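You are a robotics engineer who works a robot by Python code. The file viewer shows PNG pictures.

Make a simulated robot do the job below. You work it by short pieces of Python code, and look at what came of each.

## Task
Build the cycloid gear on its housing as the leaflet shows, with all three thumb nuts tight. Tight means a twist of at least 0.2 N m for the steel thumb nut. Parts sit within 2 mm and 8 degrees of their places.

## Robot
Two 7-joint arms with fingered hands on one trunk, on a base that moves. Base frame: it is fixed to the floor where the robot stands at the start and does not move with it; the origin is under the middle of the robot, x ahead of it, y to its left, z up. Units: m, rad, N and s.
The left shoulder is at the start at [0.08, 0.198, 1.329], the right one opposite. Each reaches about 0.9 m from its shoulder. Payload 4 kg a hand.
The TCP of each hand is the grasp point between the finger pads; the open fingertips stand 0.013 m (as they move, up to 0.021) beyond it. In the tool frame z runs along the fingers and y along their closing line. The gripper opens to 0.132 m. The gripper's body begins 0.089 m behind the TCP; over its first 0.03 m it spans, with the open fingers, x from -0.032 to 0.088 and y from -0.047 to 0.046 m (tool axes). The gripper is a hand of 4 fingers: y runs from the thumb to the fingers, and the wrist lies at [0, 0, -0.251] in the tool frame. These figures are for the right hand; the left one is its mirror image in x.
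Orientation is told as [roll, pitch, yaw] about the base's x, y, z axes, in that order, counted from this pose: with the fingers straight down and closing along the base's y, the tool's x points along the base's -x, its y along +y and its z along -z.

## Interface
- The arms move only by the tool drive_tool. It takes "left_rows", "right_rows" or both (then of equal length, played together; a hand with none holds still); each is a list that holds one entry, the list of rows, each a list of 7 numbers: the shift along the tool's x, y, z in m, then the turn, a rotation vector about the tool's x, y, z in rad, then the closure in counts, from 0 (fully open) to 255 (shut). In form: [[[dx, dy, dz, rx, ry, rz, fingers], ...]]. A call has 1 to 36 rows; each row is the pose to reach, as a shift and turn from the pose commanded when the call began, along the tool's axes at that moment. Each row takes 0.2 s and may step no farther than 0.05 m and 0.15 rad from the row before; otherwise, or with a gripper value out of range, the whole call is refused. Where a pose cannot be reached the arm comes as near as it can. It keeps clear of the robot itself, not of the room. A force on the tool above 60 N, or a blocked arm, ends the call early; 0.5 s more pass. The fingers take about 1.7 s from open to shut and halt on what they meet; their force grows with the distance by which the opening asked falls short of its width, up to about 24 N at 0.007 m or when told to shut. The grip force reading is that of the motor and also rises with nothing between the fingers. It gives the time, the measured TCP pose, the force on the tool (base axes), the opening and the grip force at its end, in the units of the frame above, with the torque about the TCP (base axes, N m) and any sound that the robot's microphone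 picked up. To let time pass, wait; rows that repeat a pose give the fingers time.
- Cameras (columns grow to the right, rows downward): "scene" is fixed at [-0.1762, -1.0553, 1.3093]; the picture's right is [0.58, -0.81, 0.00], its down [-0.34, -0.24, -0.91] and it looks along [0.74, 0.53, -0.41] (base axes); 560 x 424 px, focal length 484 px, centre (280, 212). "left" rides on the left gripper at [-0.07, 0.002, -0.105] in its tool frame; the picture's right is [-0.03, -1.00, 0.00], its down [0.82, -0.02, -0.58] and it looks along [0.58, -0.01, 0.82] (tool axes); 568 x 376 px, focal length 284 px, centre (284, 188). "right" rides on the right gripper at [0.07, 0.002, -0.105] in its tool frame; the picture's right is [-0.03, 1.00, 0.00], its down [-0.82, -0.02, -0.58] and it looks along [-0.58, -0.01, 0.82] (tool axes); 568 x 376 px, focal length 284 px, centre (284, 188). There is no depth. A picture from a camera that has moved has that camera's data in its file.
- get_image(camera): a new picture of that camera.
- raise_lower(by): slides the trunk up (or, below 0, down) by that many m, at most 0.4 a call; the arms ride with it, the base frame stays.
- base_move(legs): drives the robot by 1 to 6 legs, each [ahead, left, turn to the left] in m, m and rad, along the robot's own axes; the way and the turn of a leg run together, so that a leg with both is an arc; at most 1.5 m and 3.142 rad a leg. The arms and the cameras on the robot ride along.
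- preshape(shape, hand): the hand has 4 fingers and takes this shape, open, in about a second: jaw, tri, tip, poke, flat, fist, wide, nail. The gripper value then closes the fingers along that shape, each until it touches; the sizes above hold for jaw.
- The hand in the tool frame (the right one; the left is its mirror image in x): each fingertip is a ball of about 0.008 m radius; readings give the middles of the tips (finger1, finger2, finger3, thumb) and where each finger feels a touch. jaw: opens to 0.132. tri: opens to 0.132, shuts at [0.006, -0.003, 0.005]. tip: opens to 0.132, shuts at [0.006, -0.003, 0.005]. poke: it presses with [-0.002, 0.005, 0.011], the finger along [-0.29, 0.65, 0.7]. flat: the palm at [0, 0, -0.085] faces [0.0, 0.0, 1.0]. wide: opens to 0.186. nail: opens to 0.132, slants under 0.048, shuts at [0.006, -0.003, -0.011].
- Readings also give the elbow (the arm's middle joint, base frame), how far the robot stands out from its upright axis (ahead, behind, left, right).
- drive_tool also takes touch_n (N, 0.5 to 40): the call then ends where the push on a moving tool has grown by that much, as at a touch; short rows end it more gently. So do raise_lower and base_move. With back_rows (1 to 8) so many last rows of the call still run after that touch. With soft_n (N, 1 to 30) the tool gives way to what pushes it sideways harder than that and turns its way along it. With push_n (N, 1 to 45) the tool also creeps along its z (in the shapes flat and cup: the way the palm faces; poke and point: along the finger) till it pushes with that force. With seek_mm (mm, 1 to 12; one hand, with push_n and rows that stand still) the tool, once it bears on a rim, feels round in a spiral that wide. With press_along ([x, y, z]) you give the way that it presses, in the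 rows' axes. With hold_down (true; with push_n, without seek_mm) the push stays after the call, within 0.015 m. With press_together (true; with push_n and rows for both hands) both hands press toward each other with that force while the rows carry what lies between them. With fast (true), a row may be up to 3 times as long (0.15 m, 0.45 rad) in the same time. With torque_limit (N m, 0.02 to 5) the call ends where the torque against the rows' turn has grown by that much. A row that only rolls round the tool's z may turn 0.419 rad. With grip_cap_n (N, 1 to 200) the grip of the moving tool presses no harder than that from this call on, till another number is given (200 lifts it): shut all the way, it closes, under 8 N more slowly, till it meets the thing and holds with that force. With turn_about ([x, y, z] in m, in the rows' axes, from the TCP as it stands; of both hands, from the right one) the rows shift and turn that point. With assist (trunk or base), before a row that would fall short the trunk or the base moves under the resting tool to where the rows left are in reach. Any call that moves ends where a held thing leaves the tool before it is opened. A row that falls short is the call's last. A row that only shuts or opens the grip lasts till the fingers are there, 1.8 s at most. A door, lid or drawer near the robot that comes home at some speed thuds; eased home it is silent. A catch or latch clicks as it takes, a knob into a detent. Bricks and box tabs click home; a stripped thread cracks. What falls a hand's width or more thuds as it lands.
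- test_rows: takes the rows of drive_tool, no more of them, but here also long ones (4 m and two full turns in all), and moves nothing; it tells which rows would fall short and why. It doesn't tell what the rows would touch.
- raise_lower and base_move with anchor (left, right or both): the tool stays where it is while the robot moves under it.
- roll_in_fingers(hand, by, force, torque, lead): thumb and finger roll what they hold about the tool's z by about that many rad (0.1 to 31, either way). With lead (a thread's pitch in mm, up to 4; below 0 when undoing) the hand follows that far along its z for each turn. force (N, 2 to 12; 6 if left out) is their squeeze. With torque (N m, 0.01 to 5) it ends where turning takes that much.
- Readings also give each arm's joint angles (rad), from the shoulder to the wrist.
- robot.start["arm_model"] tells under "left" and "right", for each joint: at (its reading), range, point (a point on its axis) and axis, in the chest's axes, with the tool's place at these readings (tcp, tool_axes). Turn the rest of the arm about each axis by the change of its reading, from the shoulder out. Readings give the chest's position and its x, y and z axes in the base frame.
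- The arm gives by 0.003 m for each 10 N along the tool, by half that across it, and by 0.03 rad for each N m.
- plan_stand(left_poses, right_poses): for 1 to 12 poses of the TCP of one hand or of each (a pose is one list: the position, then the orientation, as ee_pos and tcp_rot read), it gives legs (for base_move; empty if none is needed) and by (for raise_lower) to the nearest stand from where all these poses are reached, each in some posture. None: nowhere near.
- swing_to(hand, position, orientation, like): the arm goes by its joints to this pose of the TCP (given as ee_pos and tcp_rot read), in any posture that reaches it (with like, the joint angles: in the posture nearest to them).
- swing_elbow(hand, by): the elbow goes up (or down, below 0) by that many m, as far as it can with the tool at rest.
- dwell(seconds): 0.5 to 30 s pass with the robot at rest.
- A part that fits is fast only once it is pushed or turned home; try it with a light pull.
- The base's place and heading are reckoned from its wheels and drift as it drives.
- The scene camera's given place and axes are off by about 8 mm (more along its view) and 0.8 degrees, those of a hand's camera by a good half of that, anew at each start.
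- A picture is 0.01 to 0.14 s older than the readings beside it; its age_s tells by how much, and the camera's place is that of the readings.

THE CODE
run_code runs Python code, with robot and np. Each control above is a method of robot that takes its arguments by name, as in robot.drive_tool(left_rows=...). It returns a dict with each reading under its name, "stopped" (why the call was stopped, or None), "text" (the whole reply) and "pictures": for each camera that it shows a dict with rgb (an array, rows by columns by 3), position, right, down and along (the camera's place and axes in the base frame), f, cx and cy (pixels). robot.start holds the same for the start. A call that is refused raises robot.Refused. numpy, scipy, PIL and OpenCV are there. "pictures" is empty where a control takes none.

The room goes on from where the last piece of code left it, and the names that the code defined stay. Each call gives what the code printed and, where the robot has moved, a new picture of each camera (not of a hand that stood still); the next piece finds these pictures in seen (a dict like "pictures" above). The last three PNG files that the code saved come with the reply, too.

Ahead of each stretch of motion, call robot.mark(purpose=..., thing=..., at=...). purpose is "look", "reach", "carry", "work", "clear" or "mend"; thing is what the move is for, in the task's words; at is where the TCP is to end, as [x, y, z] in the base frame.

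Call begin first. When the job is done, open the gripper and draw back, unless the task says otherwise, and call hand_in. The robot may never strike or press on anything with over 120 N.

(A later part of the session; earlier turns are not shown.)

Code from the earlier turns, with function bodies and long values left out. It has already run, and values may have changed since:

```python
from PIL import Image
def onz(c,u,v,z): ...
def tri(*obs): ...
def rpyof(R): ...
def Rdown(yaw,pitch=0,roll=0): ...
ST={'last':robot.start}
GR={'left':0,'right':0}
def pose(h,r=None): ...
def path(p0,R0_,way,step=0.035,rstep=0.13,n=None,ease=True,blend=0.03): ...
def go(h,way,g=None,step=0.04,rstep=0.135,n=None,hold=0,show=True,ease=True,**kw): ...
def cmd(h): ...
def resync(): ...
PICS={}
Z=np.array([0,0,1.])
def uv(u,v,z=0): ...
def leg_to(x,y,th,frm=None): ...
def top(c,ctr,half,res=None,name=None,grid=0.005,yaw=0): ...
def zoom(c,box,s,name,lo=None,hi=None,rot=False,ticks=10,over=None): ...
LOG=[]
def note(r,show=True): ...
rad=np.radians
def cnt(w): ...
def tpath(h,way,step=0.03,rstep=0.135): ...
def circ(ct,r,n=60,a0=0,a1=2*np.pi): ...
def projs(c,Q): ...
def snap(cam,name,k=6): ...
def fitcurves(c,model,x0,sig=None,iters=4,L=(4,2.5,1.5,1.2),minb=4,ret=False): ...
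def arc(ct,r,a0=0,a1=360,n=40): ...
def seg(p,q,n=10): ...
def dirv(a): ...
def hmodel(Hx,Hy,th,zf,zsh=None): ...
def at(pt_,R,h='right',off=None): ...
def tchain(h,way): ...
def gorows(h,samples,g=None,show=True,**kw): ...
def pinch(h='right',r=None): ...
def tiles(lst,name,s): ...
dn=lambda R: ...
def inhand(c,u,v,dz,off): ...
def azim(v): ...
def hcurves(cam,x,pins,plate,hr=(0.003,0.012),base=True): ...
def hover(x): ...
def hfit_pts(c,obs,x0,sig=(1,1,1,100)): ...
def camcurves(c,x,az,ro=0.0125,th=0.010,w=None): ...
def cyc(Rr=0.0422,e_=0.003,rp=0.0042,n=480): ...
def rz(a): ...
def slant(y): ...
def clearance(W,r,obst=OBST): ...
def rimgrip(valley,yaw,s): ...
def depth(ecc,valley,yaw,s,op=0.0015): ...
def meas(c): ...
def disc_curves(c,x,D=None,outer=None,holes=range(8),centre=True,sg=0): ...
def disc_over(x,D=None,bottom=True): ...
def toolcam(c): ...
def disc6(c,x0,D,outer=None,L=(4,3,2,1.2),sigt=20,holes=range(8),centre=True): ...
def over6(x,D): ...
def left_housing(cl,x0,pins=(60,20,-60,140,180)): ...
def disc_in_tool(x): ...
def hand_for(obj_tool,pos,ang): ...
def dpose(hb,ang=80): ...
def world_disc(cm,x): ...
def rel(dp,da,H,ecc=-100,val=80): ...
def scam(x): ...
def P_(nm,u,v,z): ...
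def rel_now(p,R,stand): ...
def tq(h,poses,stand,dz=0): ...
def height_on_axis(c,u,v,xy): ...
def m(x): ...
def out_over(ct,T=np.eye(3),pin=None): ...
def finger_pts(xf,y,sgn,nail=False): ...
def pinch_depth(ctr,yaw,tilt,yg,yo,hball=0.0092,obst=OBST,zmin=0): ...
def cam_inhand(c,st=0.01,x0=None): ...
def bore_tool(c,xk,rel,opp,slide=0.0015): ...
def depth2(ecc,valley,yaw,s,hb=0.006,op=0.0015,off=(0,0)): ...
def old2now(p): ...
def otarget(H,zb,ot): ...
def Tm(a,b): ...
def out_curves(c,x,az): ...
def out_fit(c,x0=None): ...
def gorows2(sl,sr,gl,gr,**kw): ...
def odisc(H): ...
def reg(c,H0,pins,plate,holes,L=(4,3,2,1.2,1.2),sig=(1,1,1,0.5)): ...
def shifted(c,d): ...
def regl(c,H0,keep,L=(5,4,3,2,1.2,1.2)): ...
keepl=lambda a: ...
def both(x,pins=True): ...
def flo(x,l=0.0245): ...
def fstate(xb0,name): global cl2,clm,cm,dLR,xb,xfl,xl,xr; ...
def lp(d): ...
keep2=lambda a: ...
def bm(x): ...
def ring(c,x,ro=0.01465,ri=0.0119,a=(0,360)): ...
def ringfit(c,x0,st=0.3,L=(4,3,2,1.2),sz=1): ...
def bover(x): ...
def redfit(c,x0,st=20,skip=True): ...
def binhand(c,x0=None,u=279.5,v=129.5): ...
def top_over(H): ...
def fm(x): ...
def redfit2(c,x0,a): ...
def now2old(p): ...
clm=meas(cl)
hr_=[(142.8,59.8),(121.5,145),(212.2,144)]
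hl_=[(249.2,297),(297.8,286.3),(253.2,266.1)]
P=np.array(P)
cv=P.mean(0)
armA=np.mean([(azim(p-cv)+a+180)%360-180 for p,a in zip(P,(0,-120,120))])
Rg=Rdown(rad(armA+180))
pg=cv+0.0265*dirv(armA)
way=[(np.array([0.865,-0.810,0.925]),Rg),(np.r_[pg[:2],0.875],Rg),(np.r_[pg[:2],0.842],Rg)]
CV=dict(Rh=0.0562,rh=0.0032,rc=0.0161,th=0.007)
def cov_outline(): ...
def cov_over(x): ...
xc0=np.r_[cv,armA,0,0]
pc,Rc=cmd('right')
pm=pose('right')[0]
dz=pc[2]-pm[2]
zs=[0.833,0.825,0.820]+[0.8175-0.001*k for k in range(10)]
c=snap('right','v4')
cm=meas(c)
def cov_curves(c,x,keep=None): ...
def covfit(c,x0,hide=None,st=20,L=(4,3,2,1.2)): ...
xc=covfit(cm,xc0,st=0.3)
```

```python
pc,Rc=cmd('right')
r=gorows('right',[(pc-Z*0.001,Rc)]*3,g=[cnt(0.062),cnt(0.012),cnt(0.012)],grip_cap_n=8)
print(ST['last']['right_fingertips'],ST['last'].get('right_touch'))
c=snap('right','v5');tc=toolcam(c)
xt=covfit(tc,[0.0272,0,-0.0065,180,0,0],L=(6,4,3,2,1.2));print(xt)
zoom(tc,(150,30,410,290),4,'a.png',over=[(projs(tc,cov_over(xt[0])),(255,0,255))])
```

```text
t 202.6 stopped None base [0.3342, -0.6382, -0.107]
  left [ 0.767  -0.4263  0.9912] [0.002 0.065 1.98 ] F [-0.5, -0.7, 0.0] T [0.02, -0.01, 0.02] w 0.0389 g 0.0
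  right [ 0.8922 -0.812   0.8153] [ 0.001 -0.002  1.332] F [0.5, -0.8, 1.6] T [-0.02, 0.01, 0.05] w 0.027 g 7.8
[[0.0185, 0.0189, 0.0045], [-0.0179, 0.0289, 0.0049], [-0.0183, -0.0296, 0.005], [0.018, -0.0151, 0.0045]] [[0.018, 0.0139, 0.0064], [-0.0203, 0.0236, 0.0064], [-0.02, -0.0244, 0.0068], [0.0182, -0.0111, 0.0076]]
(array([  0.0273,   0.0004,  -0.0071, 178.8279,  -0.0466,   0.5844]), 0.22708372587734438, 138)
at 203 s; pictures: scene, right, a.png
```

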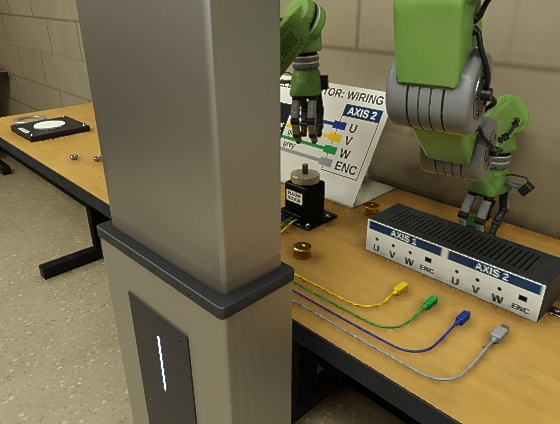

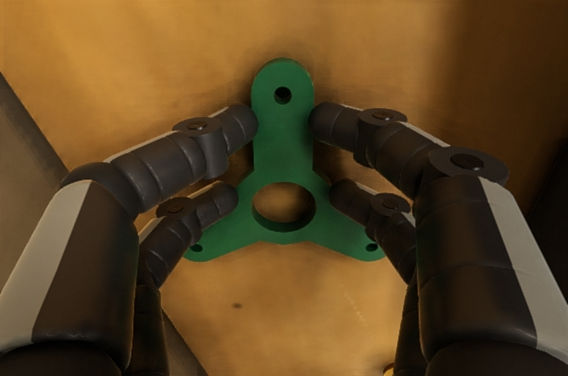

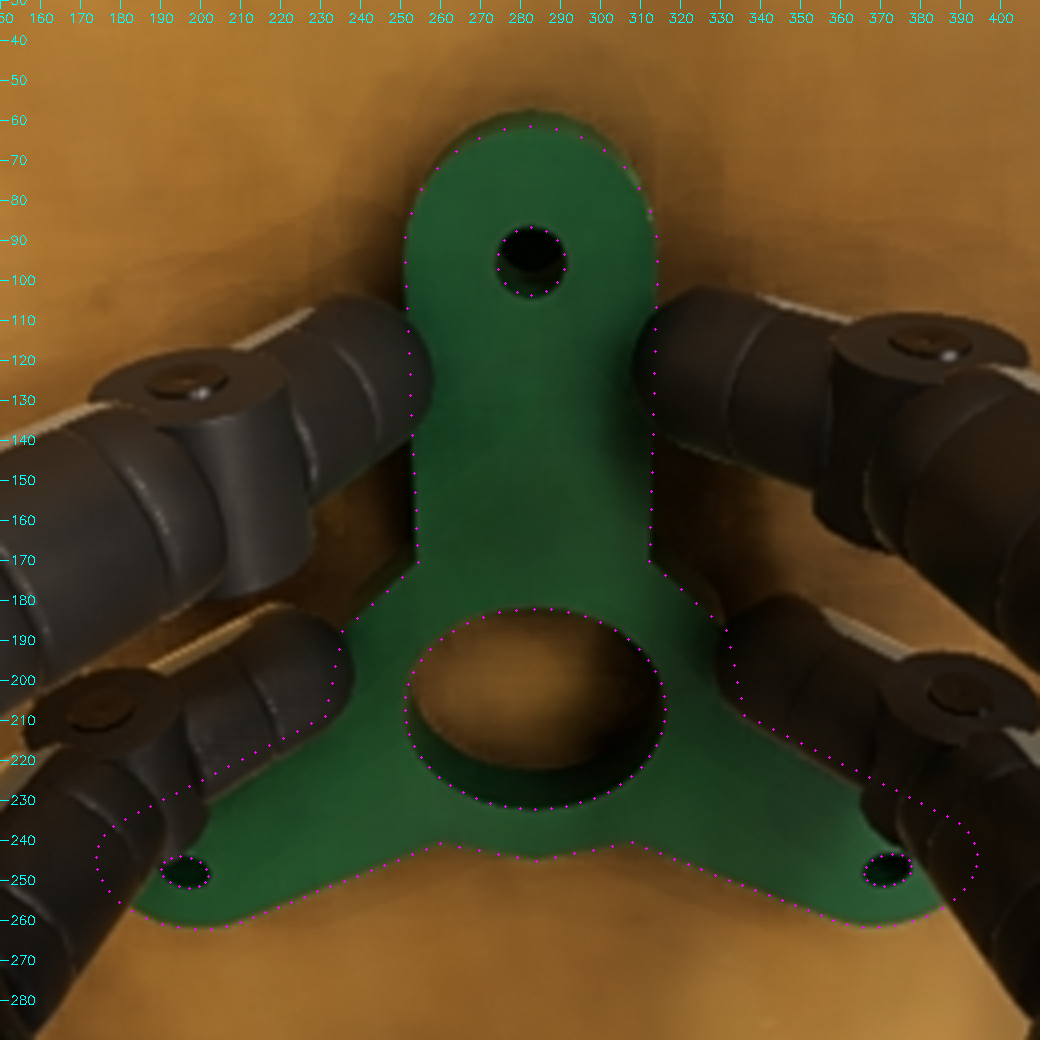

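```python
pc,Rc=cmd('right')
robot.mark(purpose='carry',thing='green cover',at=[0.648,0.018,0.892])
r=gorows('right',[(pc+Z*z,Rc) for z in (0.003,0.009,0.016,0.022)])
print(ST['last']['right_fingertips'],ST['last'].get('right_touch'))
c=snap('right','v6');tc=toolcam(c)
xt=covfit(tc,xt[0],L=(6,4,3,2,1.2));print(xt)
zoom(tc,(150,30,410,290),4,'a.png',over=[(projs(tc,cov_over(xt[0])),(255,0,255))])
```

```text
t 203.8 stopped None base [0.3342, -0.6382, -0.105]
  left [ 0.767  -0.4261  0.9912] [0.002 0.065 1.98 ] F [0.6, 0.0, -0.7] T [0.01, -0.03, 0.02] w 0.0389 g 0.0
  right [ 0.8918 -0.8131  0.8352] [0.001 0.    1.332] F [-0.2, -0.5, -0.1] T [0.0, 0.04, 0.0] w 0.0221 g 7.7
[[0.0175, 0.0132, 0.0045], [-0.0184, 0.0248, 0.0053], [-0.0183, -0.0259, 0.0043], [0.0174, -0.0115, 0.0049]] [[0.0146, 0.0105, 0.0124], [-0.0234, 0.0242, 0.0136], [-0.0232, -0.0244, 0.0127], [0.0193, -0.0133, 0.0127]]
(array([  0.03  ,  -0.0003,  -0.0125, 180.6116,   0.0925,   0.3548]), 0.3060350090964473, 129)
at 204 s; pictures: scene, right, a.png
```

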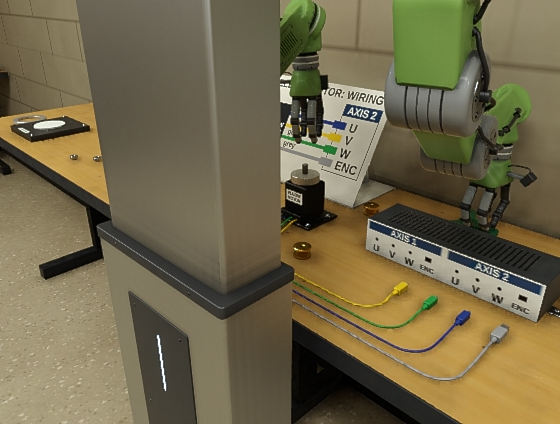

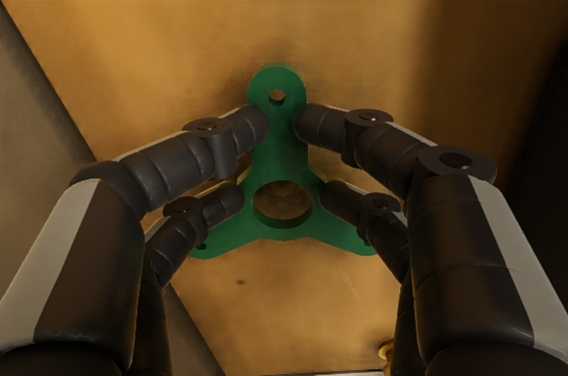

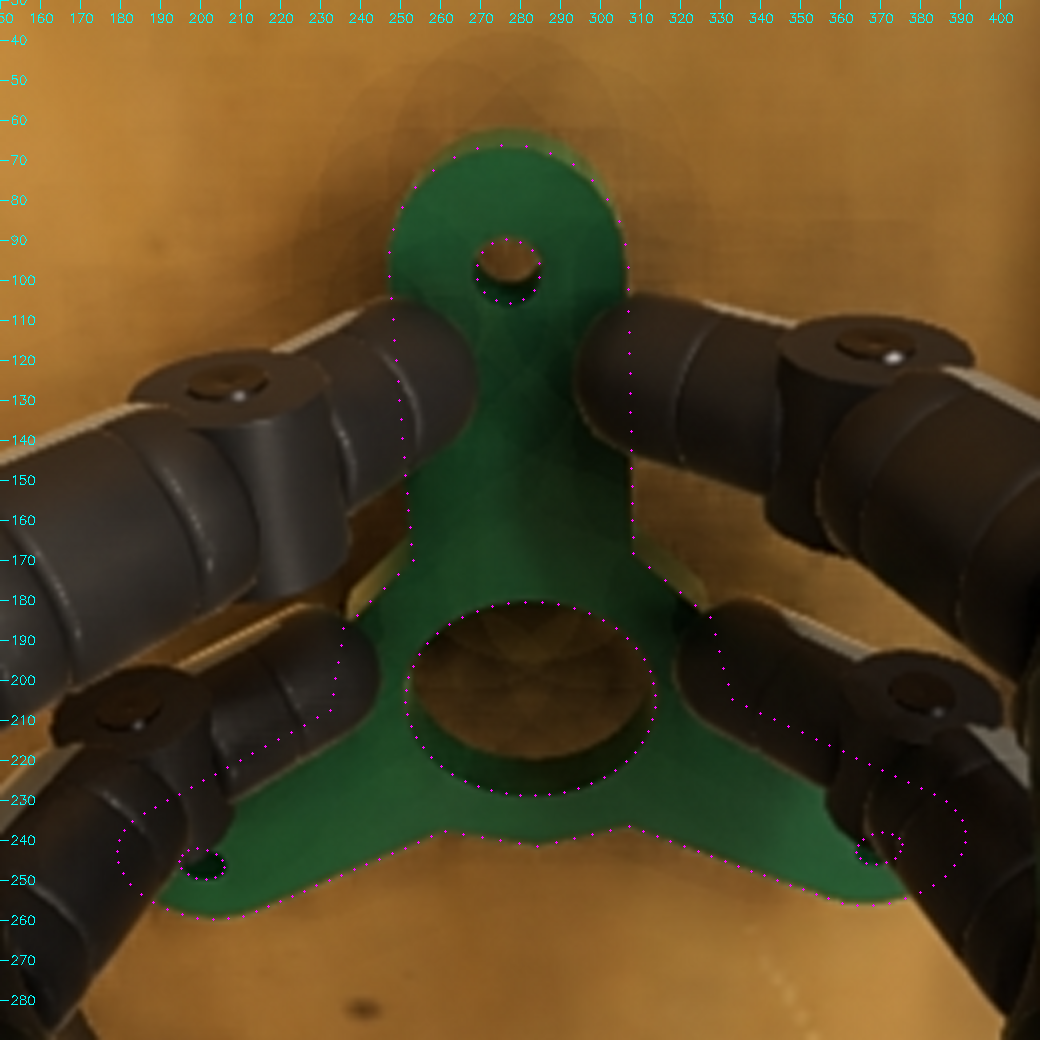

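```python
v2=meas(PICS['v2']);v2l=meas(PICS['v2l'])
zoom(v2,(260,0,470,260),4,'a.png');zoom(v2l,(130,170,250,330),6,'b.png',lo=0,hi=110)
print(ST['last']['right_joint angles'],ST['last']["right joints allow a turn about the tool's z of"])
```

```text
[-0.171, 0.318, 0.414, 0.951, 2.443, 2.068, -0.396] [3.316, -2.618]
at 204 s; pictures: a.png, b.png
```

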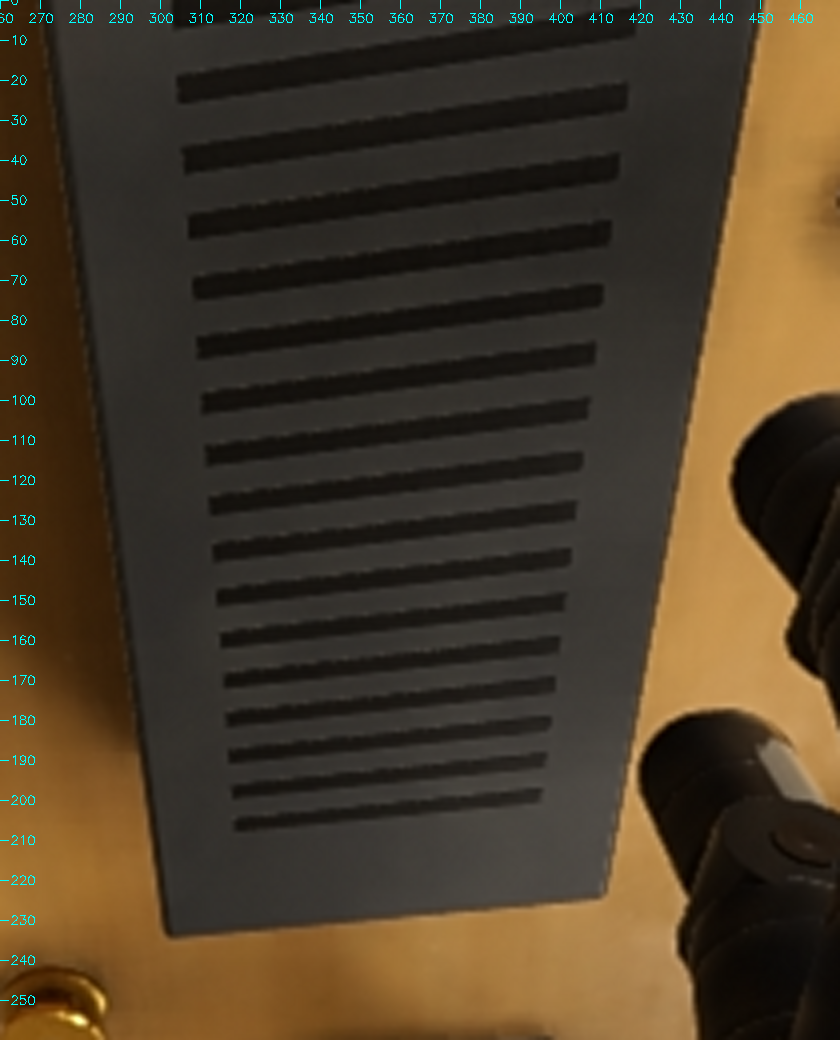

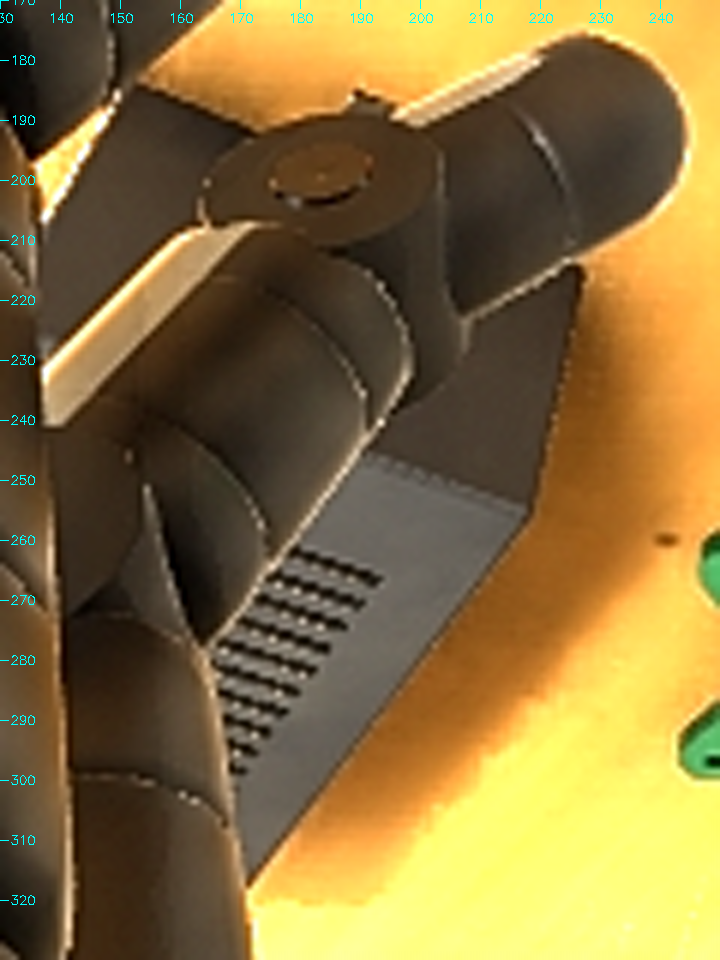

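```python
cb,res=tri((v2,301.3,234.3),(v2l,218.8,255.3));print(cb,res)
zb=cb[2]
e0=onz(v2,449.6,2,zb);e1=onz(v2,411.8,224,zb);print(e0,e1,onz(v2,270.7,2,zb))
ed=(e1-e0)/np.linalg.norm(e1-e0);nin=np.array([ed[1],-ed[0],0]);print(azim(nin))
q=e0+ed*((np.array([0.66,-0.80,zb])-e0)@ed)
cc_=q+nin*0.012
ot=disc_in_tool(xt[0])
pd,Rd=hand_for(ot,cc_+Z*(0.0065+0.004),azim(nin)+180);print(pd,np.degrees(rpyof(Rd)))
pc,Rc=cmd('right')
yw=np.degrees(rpyof(Rd)[2])
way=[(np.r_[pc[0]-0.01,pc[1],0.885],Rc),(np.array([0.83,-0.812,0.905]),Rdown(rad(58))),(np.r_[pd[:2]+[0.015,0],0.905],Rd),(pd,Rd)]
print(tpath('right',way,0.022,0.12),tchain('right',way+[(pd-nin*0.015-Z*0.018,Rd)]))
p0,R0_=cmd('right')
for p,R in path(p0,R0_,way,0.022,0.12):
    W=(cov_outline()@ot[1].T+ot[0])@R.T+p
    print(np.round(p,3),round(W[:,2].min()-0.0065-zb,4),round(((W-cb)@nin).min(),3))
```

```text
[ 0.7839 -0.6581  0.8719] [0.0002992224931621635, 0.00029922249316210596]
[ 0.6521 -0.8276  0.8719] [ 0.6753 -0.6446  0.8719] [ 0.7583 -0.8555  0.8719]
-7.219435072348722
[ 0.6378 -0.7966  0.8948] [-0.0925 -0.3548 -7.8307]
(17, 'every row is in reach') every row is in reach
[ 0.89  -0.812  0.847] -0.0438 0.071
[ 0.886 -0.812  0.868] -0.0232 0.067
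[ 0.876 -0.812  0.884] -0.0074 0.059
[ 0.86  -0.812  0.894] 0.0022 0.05
[ 0.841 -0.812  0.9  ] 0.0091 0.039
[ 0.823 -0.811  0.904] 0.0131 0.029
[ 0.805 -0.81   0.905] 0.0138 0.014
[ 0.787 -0.808  0.905] 0.0139 -0.006
[ 0.77  -0.807  0.905] 0.0139 -0.026
[ 0.752 -0.805  0.905] 0.014 -0.046
[ 0.734 -0.804  0.905] 0.014 -0.065
[ 0.716 -0.802  0.905] 0.0141 -0.085
[ 0.699 -0.801  0.905] 0.0141 -0.103
[ 0.681 -0.799  0.905] 0.0142 -0.122
[ 0.663 -0.798  0.904] 0.0136 -0.14
[ 0.646 -0.797  0.9  ] 0.0093 -0.158
[ 0.638 -0.797  0.895] 0.004 -0.166
at 204 s; pictures: scene
```

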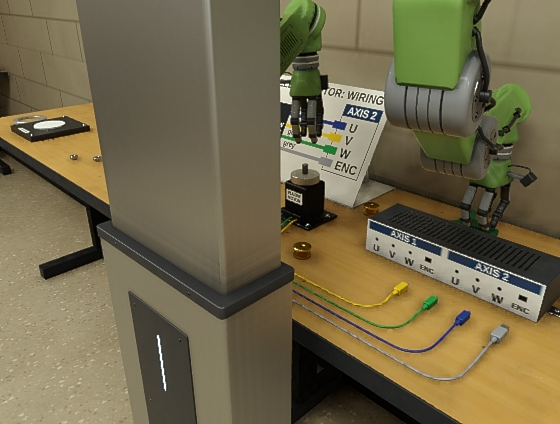

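```python
robot.mark(purpose='mend',thing='green cover',at=list(pd))
r=go('right',way,step=0.022,rstep=0.12)
print(ST['last']['right_fingertips'],ST['last'].get('right_touch'))
c=snap('right','v7');tc=toolcam(c);cm=meas(c)
xt2=covfit(tc,xt[0],L=(4,3,2,1.2));print(xt2)
zoom(tc,(120,30,440,290),3.3,'a.png',over=[(projs(tc,cov_over(xt2[0])),(255,0,255)),(projs(cm,np.linspace(q-ed*0.12,q+ed*0.12,80)),(255,255,0))])
```

```text
t 207.7 stopped None base [0.3342, -0.6382, -0.107]
  left [ 0.7668 -0.4263  0.9912] [0.002 0.065 1.98 ] F [0.9, -0.1, -0.5] T [0.0, 0.02, 0.01] w 0.0389 g 0.1
  right [ 0.636  -0.7964  0.8952] [-0.001 -0.011 -0.136] F [0.5, -0.9, 1.2] T [-0.01, -0.01, 0.0] w 0.0223 g 7.9
[[0.0175, 0.0132, 0.0045], [-0.0177, 0.0252, 0.0038], [-0.0183, -0.0259, 0.0043], [0.0174, -0.0115, 0.0049]] [[0.0145, 0.0105, 0.0121], [-0.0228, 0.0231, 0.0137], [-0.0227, -0.0243, 0.0132], [0.0195, -0.0132, 0.0136]]
(array([  0.0302,  -0.0002,  -0.0125, 180.7121,   0.1471,  -0.202 ]), 0.19814021741893253, 127)
at 208 s; pictures: scene, right, a.png
```

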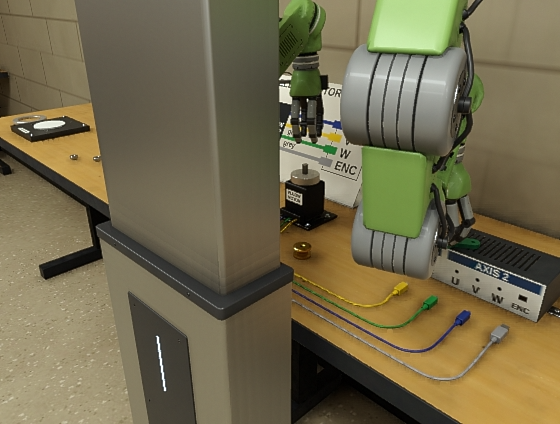

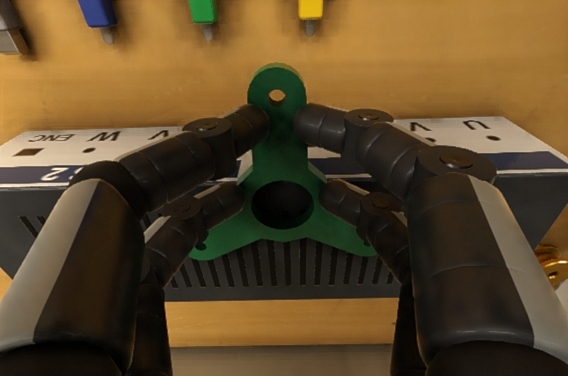

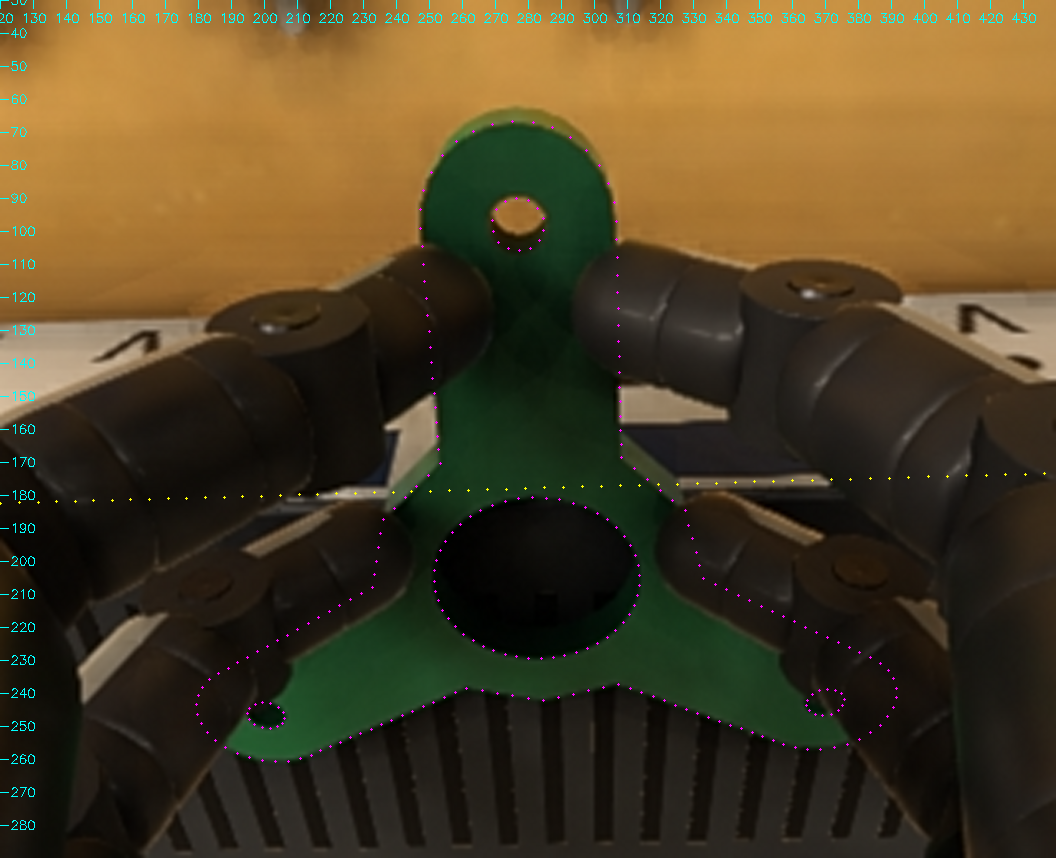

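```python
pc,Rc=cmd('right');d=nin*0.003
r=gorows('right',[(pc+d-Z*0.0015,Rc)]+[(pc+d-Z*(0.0025+0.001*k),Rc) for k in range(7)],touch_n=2)
c=snap('right','v8');tc=toolcam(c);cm=meas(c)
xt3=covfit(tc,xt2[0],L=(4,3,2,1.2));print(xt3)
dp,da,tl=world_disc(cm,xt3[0]);print(dp,da,tl,'inside',(dp-q)@nin,'top over box',dp[2]-zb)
print(ST['last']['right_fingertips'],ST['last'].get('right_touch'))
```

```text
t 208.6 stopped stopped in row 2 (right hand): the force on the tool changed by as much as was asked; the commanded pose now lies on the row's line, as far along as the tool got base [0.3342, -0.6382, -0.105]
  left [ 0.7674 -0.4264  0.9911] [0.002 0.065 1.98 ] F [-0.9, -1.2, -0.9] T [0.05, 0.0, -0.03] w 0.0389 g 0.1
  right [ 0.6386 -0.7966  0.8942] [ 0.    -0.007 -0.134] F [-0.1, 0.7, -1.0] T [0.01, 0.02, -0.03] w 0.0224 g 8.2
  > stopped in row 2 (right hand): the force on the tool changed by as much as was asked; the commanded pose now lies on the row's line, as far along as the tool got
(array([  0.0302,  -0.0003,  -0.0123, 180.7016,   0.184 ,  -0.441 ]), 0.1579433938449681, 126)
[ 0.6686 -0.8009  0.8821] 173.02337330120574 [-0.8591 -0.0698] inside 0.013034562158316353 top over box 0.010225381540308498
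[[0.0175, 0.0132, 0.0045], [-0.0177, 0.0252, 0.0038], [-0.0183, -0.0259, 0.0043], [0.0174, -0.0115, 0.0049]] [[0.0139, 0.011, 0.0109], [-0.0225, 0.0242, 0.0133], [-0.0233, -0.0241, 0.0122], [0.0197, -0.0129, 0.0128]]
at 209 s; pictures: scene
```

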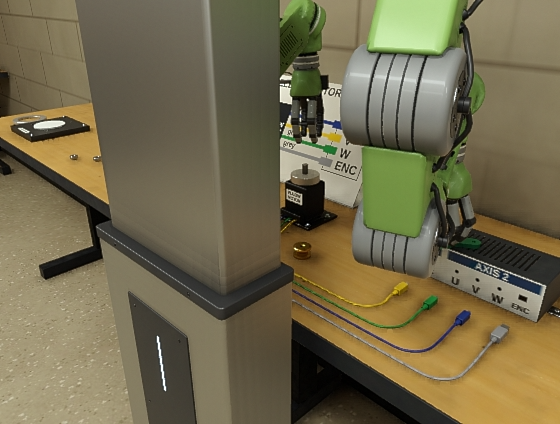

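```python
pc,Rc=cmd('right');g=cnt(0.042)
sm=[(pc-Z*0.002,Rc),(pc-Z*0.0033,Rc),(pc-Z*0.0033,Rc),(pc-Z*0.001,Rc),(pc-nin*0.008+Z*0.000,Rc),(pc-nin*0.0145-Z*0.002,Rc)]
r=gorows('right',sm,g=[GR['right'],GR['right'],g,g,g,g])
c=snap('right','v9');tc=toolcam(c);cm=meas(c)
xt4=covfit(tc,xt3[0]+[0.0145,0,-0.001,0,0,0],L=(7,5,3,2,1.2));print(xt4)
dp,da,tl=world_disc(cm,xt4[0]);print(dp,da,tl,'inside',(dp-q)@nin,'top over box',dp[2]-zb)
zoom(tc,(120,50,440,310),3.3,'a.png',over=[(projs(tc,cov_over(xt4[0])),(255,0,255)),(projs(cm,np.linspace(q-ed*0.12,q+ed*0.12,80)),(255,255,0))])
```

```text
t 210.7 stopped None base [0.3342, -0.6382, -0.105]
  left [ 0.7673 -0.4267  0.9926] [0.002 0.065 1.98 ] F [0.4, -0.2, 0.9] T [-0.01, -0.02, 0.01] w 0.0389 g 0.0
  right [ 0.6251 -0.7971  0.8938] [ 0.    -0.009 -0.134] F [0.0, 0.4, -0.2] T [-0.03, 0.02, 0.01] w 0.0414 g 0.0
(array([  0.0446,   0.0015,  -0.0117, 180.6022,  -0.0432,   0.6173]), 0.16750494885612532, 144)
[ 0.6696 -0.8016  0.8825] 172.9243783360677 [0.1065 0.0292] inside 0.014098471607750357 top over box 0.010611401001940357
at 211 s; pictures: scene, right, a.png
```

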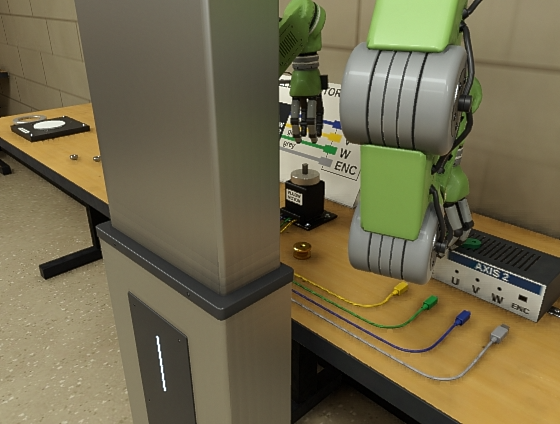

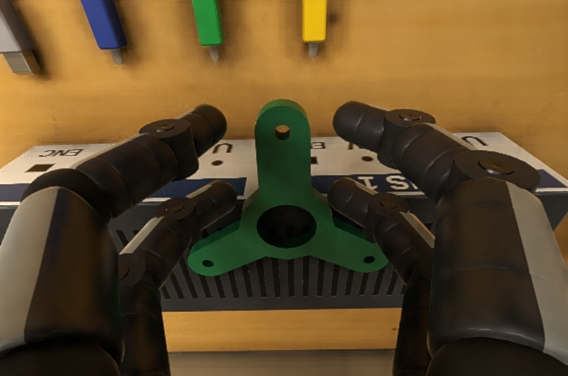

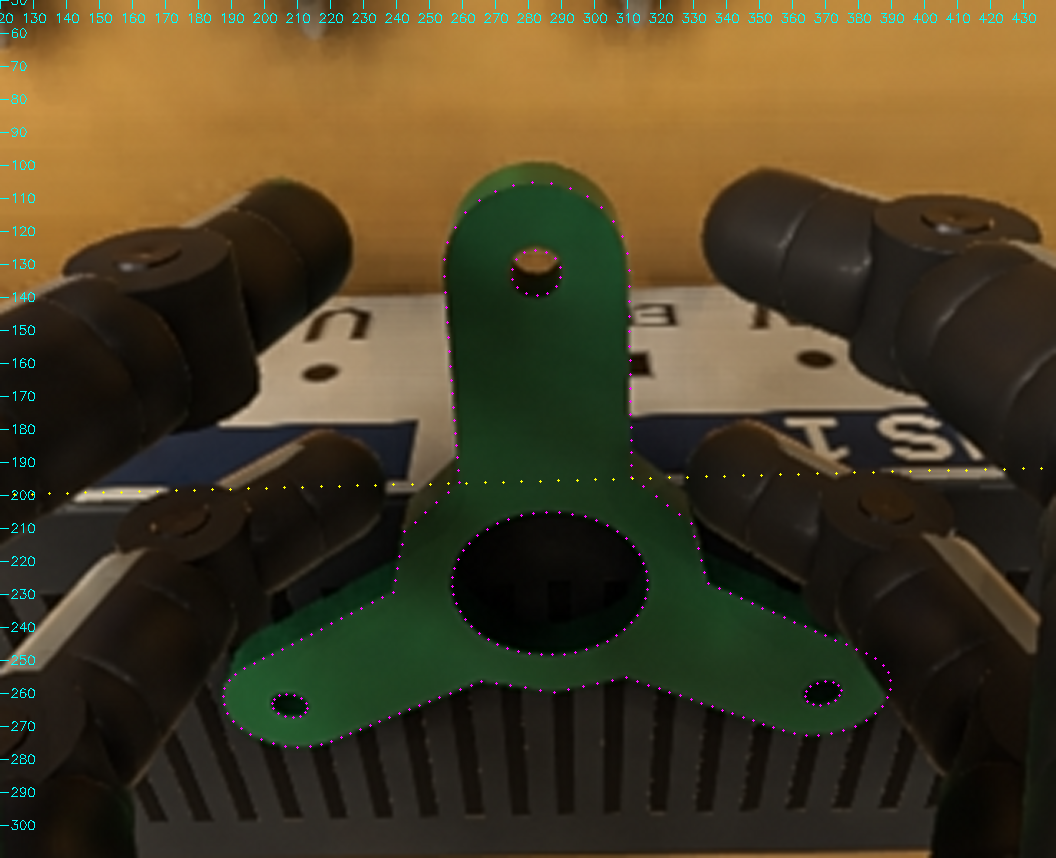

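```python
pc,Rc=cmd('right');yw=np.degrees(rpyof(Rc)[2]);d=0.0014*dirv(yw+90)+0.0003*dirv(yw)
R2=rz(0.5)@Tm(0,0.4)@Rc
r=gorows('right',[(pc+d-Z*0.004,R2),(pc+d-Z*0.008,R2),(pc+d-Z*0.009,R2)],touch_n=4)
c=snap('right','v10');tc=toolcam(c)
xt5=covfit(tc,[0.0444,0,-0.003,180,0,0],L=(7,5,3,2,1.2));print(xt5)
zoom(tc,(120,50,440,310),3.3,'a.png',over=[(projs(tc,cov_over(xt5[0])),(255,0,255))])
```

```text
t 211.7 stopped None base [0.3342, -0.6382, -0.107]
  left [ 0.7677 -0.4267  0.9924] [0.002 0.065 1.98 ] F [-0.1, -0.7, -0.6] T [0.0, 0.03, 0.05] w 0.0389 g 0.0
  right [ 0.6264 -0.796   0.8845] [-0.006  0.    -0.125] F [0.7, -0.3, 0.1] T [0.01, 0.0, 0.03] w 0.0414 g 0.2
(array([  0.0444,  -0.0007,  -0.002 , 180.1346,   0.3445,   0.085 ]), 0.1618797543931234, 144)
at 212 s; pictures: scene, right, a.png
```

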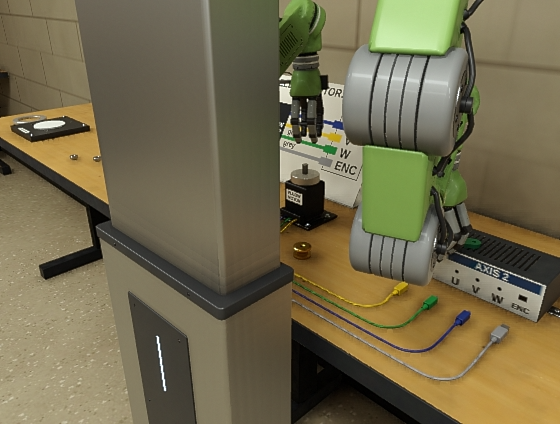

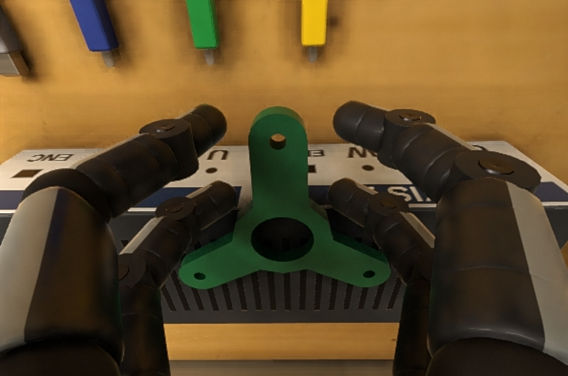

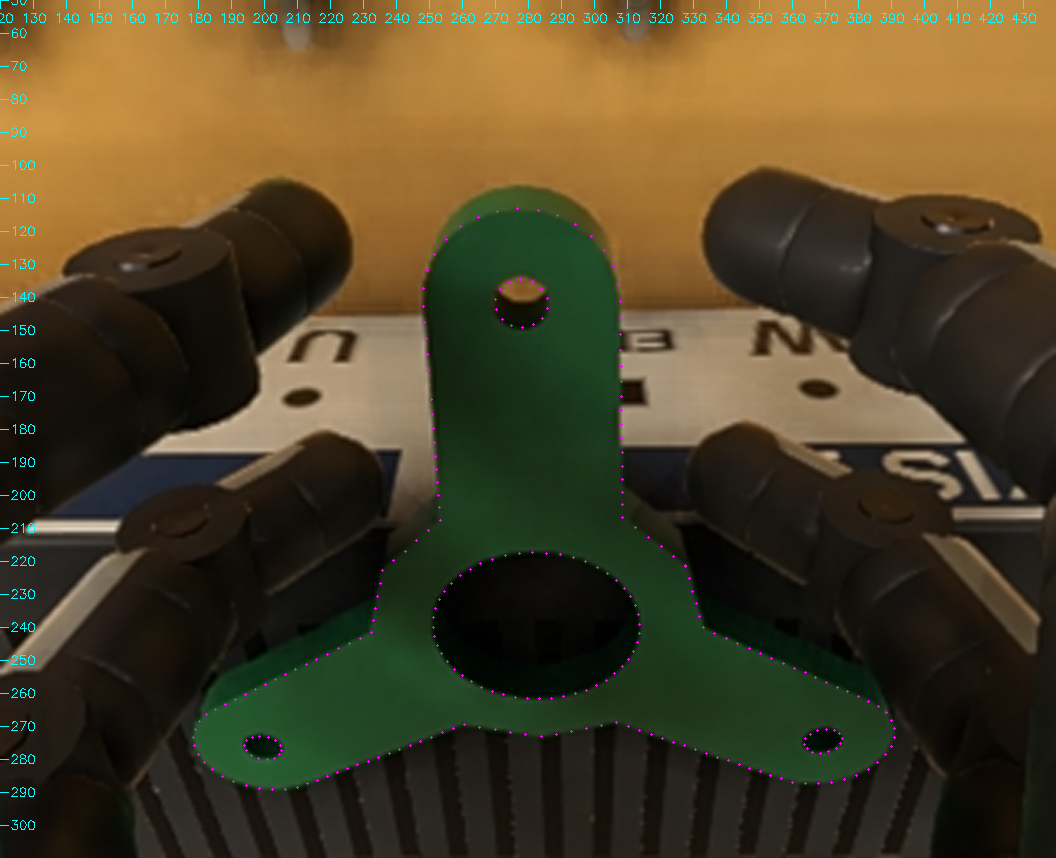

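```python
pc,Rc=cmd('right')
r=gorows('right',[(pc+Z*0.0004,Rc)]*3,g=[cnt(0.042),cnt(0.012),cnt(0.012)],grip_cap_n=7)
print(ST['last']['right_fingertips'],ST['last'].get('right_touch'))
pc,Rc=cmd('right')
robot.mark(purpose='carry',thing='green cover',at=[0.636,0.004,0.885])
r=gorows('right',[(pc+Z*z,Rc) for z in (0.003,0.009,0.016,0.022)])
print(ST['last']['right_fingertips'],ST['last'].get('right_touch'))
c=snap('right','v11');tc=toolcam(c)
xt6=covfit(tc,xt5[0],L=(7,5,3,2,1.2));print(xt6)
zoom(tc,(120,50,440,310),3.3,'a.png',over=[(projs(tc,cov_over(xt6[0])),(255,0,255))])
```

```text
t 212.9 stopped None base [0.3342, -0.6382, -0.107]
  left [ 0.7677 -0.4267  0.9924] [0.002 0.065 1.98 ] F [0.7, -0.1, 0.3] T [0.0, 0.0, -0.01] w 0.0389 g 0.1
  right [ 0.6263 -0.796   0.8845] [-0.006  0.    -0.125] F [-0.4, -0.3, -0.4] T [-0.01, 0.01, -0.02] w 0.0217 g 6.9
[[0.0181, 0.0166, 0.0041], [-0.0184, 0.0176, 0.0054], [-0.017, -0.0181, 0.0049], [0.0184, -0.0154, 0.0039]] [[0.0164, 0.0103, 0.0045], [-0.019, 0.0132, 0.0055], [-0.019, -0.0129, 0.0049], [0.0168, -0.0105, 0.0047]]
t 214.0 stopped None base [0.3342, -0.6382, -0.105]
  left [ 0.7677 -0.4267  0.9925] [0.002 0.065 1.98 ] F [0.3, 0.3, -0.4] T [0.01, 0.02, -0.02] w 0.0389 g 0.1
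  right [ 0.6269 -0.7952  0.907 ] [-0.007  0.001 -0.127] F [0.1, -0.4, -1.8] T [0.0, 0.02, 0.0] w 0.0223 g 6.3
[[0.0181, 0.0166, 0.0041], [-0.0184, 0.0176, 0.0054], [-0.017, -0.0181, 0.0049], [0.0184, -0.0154, 0.0039]] [[0.0151, 0.0098, 0.004], [-0.0187, 0.013, 0.0049], [-0.0193, -0.0131, 0.005], [0.0157, -0.011, 0.0037]]
(array([  0.0452,  -0.0005,  -0.002 , 179.2153,   0.0193,   1.8235]), 0.19390430683043036, 144)
at 214 s; pictures: scene, right, a.png
```

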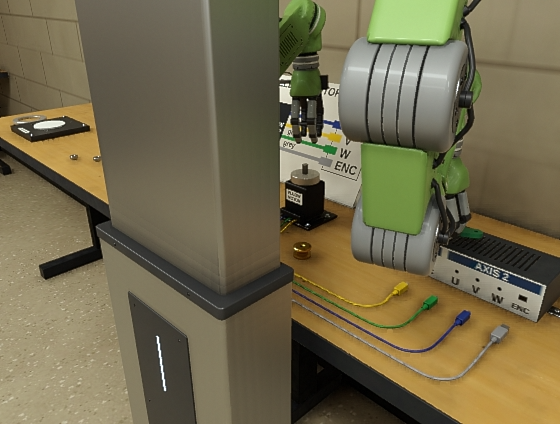

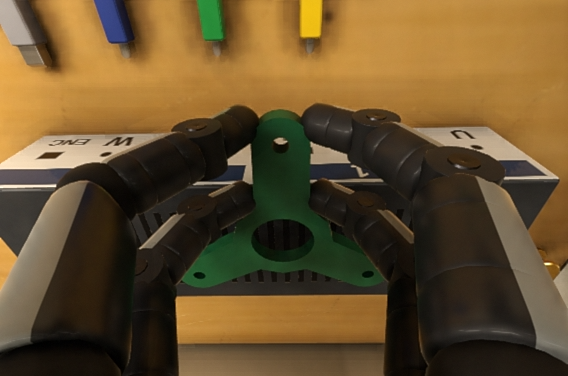

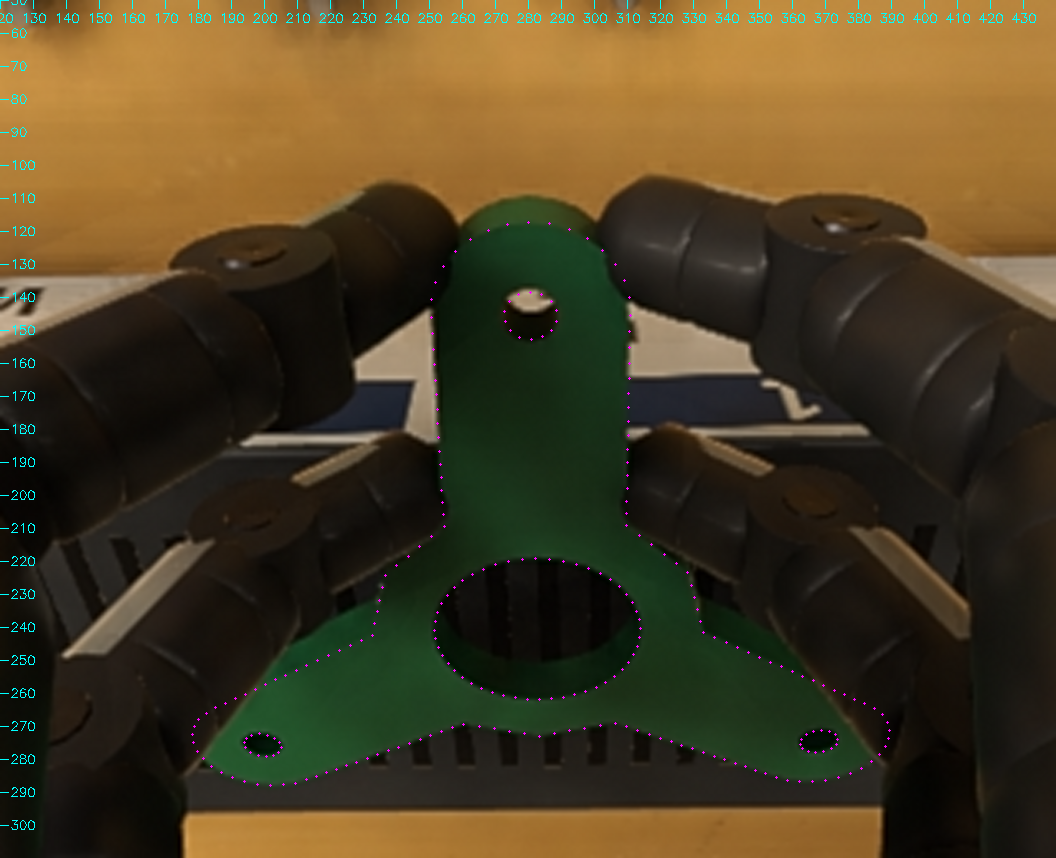

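```python
b0=ST['last']['robot x, y, heading'];hd=np.degrees(b0[2])
ptv=np.r_[b0[:2],0]+0.385*dirv(hd)-0.075*dirv(hd+90)+Z*0.985
Rtv=Rdown(rad(hd+59),rad(-1.8))
pc,Rc=cmd('right')
way=[(pc+[0.01,0.005,0.03],Rc),(ptv,Rtv)]
print(tpath('right',way,0.03,0.125))
r=go('right',way,step=0.03,rstep=0.125)
frm=(0.329,-0.641,-0.134)
p1=uv(0.27,-0.585);p2=uv(0.225,0.025)
l1=leg_to(p1[0],p1[1],-0.155,frm);l2=leg_to(p2[0],p2[1],-0.155,(p1[0],p1[1],-0.155));print(l1,l2)
c=snap('right','v12');tc=toolcam(c);xt6=covfit(tc,xt6[0],L=(4,3,2,1.2));print(xt6)
if r['stopped'] is None and abs(xt6[0][2]+0.002)<0.002:
    r=note(robot.base_move(legs=[l1,l2]));resync()
    c=snap('right','v13');tc=toolcam(c);cm=meas(c);xt7=covfit(tc,xt6[0],L=(4,3,2,1.2));print(xt7)
    cl=snap('left','v13l');clm=meas(cl)
```

```text
(11, 'every row is in reach')
t 216.7 stopped None base [0.3342, -0.6382, -0.107]
  left [ 0.7678 -0.4265  0.9924] [0.002 0.065 1.98 ] F [0.2, 0.2, 0.5] T [0.0, 0.01, 0.03] w 0.0389 g 0.0
  right [ 0.7109 -0.7547  0.987 ] [-0.001 -0.034  0.927] F [-0.4, 0.9, -0.7] T [-0.03, 0.01, 0.0] w 0.0213 g 7.2
[-0.16584202572275672, -0.0060174703452264946, -0.02099999999999999] [-0.03279181361706285, 0.6107779440678124, 0.0]
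(array([  0.0453,  -0.0004,  -0.0019, 179.3696,  -0.2316,   1.6104]), 0.24071022575292444, 144)
t 221.6 stopped None base [0.2164, -0.0258, -0.126]
  left [0.6565 0.1764 0.9936] [0.001 0.064 1.958] F [0.9, -1.3, 0.0] T [0.0, 0.03, 0.01] w 0.0389 g 0.1
  right [ 0.5918 -0.1494  0.9858] [ 0.    -0.035  0.901] F [0.3, -0.3, -1.3] T [-0.02, 0.02, 0.01] w 0.0213 g 7.3
(array([  0.0451,  -0.0005,  -0.0019, 179.3236,  -0.1797,   1.4379]), 0.24031177031025858, 144)
at 222 s; hardest press of base, trunk or arm so far: 49 N; pictures: scene, right, left
```

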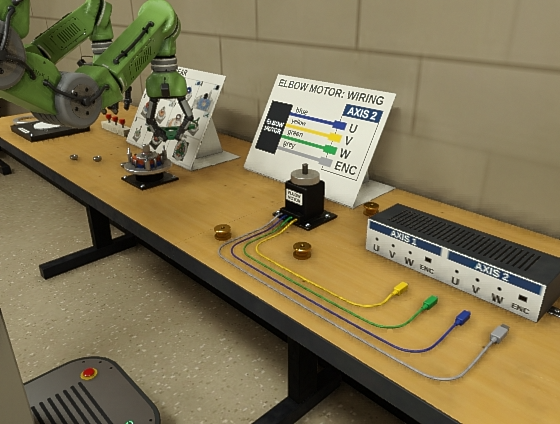

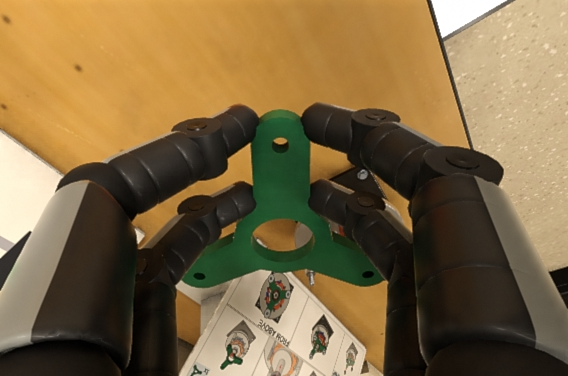

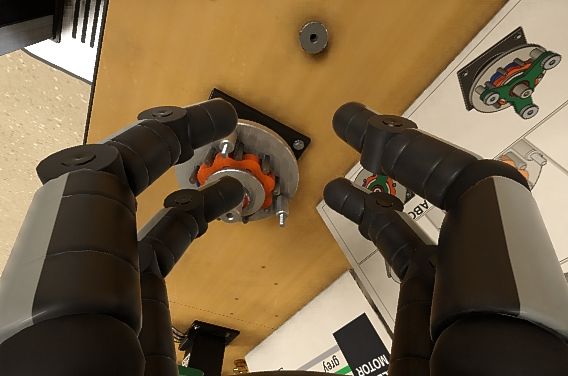

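```python
print(LOG[-2]['text']);print('----');print(LOG[-1]['text'])
s2=snap('scene','s10')
a=PICS['s9']['rgb'].astype(float);b=s2['rgb'].astype(float)
d=np.abs(a-b).mean(2)
Image.fromarray(np.clip(d*5,0,255).astype(np.uint8)).resize((1120,848)).save('a.png')
zoom(clm,(170,80,330,240),6.5,'b.png',over=[(projs(clm,top_over(np.r_[0.664,0.038,0.8485,1.7])),(255,0,255))])
```

```text
time: 216.7
left_ee_pos: [0.7678, -0.4265, 0.9924]
left_tcp_rot: [0.002, 0.065, 1.98]
left_force: [0.2, 0.2, 0.5]
left_ft_torque: [0.0, 0.01, 0.03]
left_width: 0.0389
left_grip_force: 0.0
left_shape: jaw
left_fingertips: [[-0.0175, 0.027, 0.0041], [0.0171, 0.0263, 0.0046], [0.0182, -0.0269, 0.0045], [-0.018, -0.0266, 0.0052]]
left_joint angles: [0.23, -0.719, 1.56, 1.196, 2.053, 2.712, -0.843]
left_elbow: [0.4771, -0.4488, 1.1396]
right_ee_pos: [0.7109, -0.7547, 0.987]
right_tcp_rot: [-0.001, -0.034, 0.927]
right_force: [-0.4, 0.9, -0.7]
right_ft_torque: [-0.03, 0.01, 0.0]
right_width: 0.0213
right_grip_force: 7.2
right_shape: jaw
right_fingertips: [[0.0181, 0.0166, 0.0041], [-0.0184, 0.0176, 0.0054], [-0.0179, -0.0182, 0.0045], [0.0173, -0.0159, 0.0039]]
right_touch: [[0.0154, 0.0092, 0.0043], [-0.0185, 0.0127, 0.0049], [-0.0193, -0.0128, 0.005], [0.0159, -0.0099, 0.0038]]
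right_joint angles: [-0.368, -0.688, 1.464, 1.285, 1.958, 2.765, -0.288]
right_elbow: [0.429, -0.8376, 1.1253]
right joints allow a turn about the tool's z of: [3.316, -2.793]
trunk travel left (down, up): [-0.76, 0.08]
robot x, y, heading: [0.3342, -0.6382, -0.107]
stands out: [0.476, 0.275, 0.352, 0.308]
chest position: [0.3363, -0.6393, 1.3518]
chest axes: [[0.9942, -0.1071, -0.0013], [0.1071, 0.9942, -0.0003], [0.0013, 0.0002, 1.0]]
----
time: 221.6
left_ee_pos: [0.6565, 0.1764, 0.9936]
left_tcp_rot: [0.001, 0.064, 1.958]
left_force: [0.9, -1.3, 0.0]
left_ft_torque: [0.0, 0.03, 0.01]
left_width: 0.0389
left_grip_force: 0.1
left_shape: jaw
left_fingertips: [[-0.0175, 0.027, 0.0041], [0.0171, 0.0263, 0.0046], [0.0182, -0.0269, 0.0045], [-0.018, -0.0266, 0.0052]]
left_joint angles: [0.23, -0.717, 1.559, 1.194, 2.053, 2.712, -0.843]
left_elbow: [0.3606, 0.1641, 1.1389]
right_ee_pos: [0.5918, -0.1494, 0.9858]
right_tcp_rot: [0.0, -0.035, 0.901]
right_force: [0.3, -0.3, -1.3]
right_ft_torque: [-0.02, 0.02, 0.01]
right_width: 0.0213
right_grip_force: 7.3
right_shape: jaw
right_fingertips: [[0.0181, 0.0166, 0.0041], [-0.0184, 0.0176, 0.0054], [-0.0179, -0.0182, 0.0045], [0.0173, -0.0159, 0.0039]]
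right_touch: [[0.0161, 0.0105, 0.0036], [-0.0193, 0.0138, 0.0049], [-0.019, -0.0128, 0.0052], [0.0157, -0.0101, 0.0035]]
right_joint angles: [-0.368, -0.682, 1.461, 1.283, 1.958, 2.765, -0.286]
right_elbow: [0.3079, -0.2256, 1.1251]
the left upper arm leant on something, up to 50 N
trunk travel left (down, up): [-0.76, 0.08]
robot x, y, heading: [0.2164, -0.0258, -0.126]
stands out: [0.477, 0.275, 0.35, 0.309]
chest position: [0.2196, -0.0282, 1.3513]
chest axes: [[0.9918, -0.1275, -0.0013], [0.1275, 0.9918, 0.0013], [0.0012, -0.0014, 1.0]]
hardest press of base, trunk or arm so far: 49 N
at 222 s; hardest press of base, trunk or arm so far: 49 N; pictures: a.png, b.png
```

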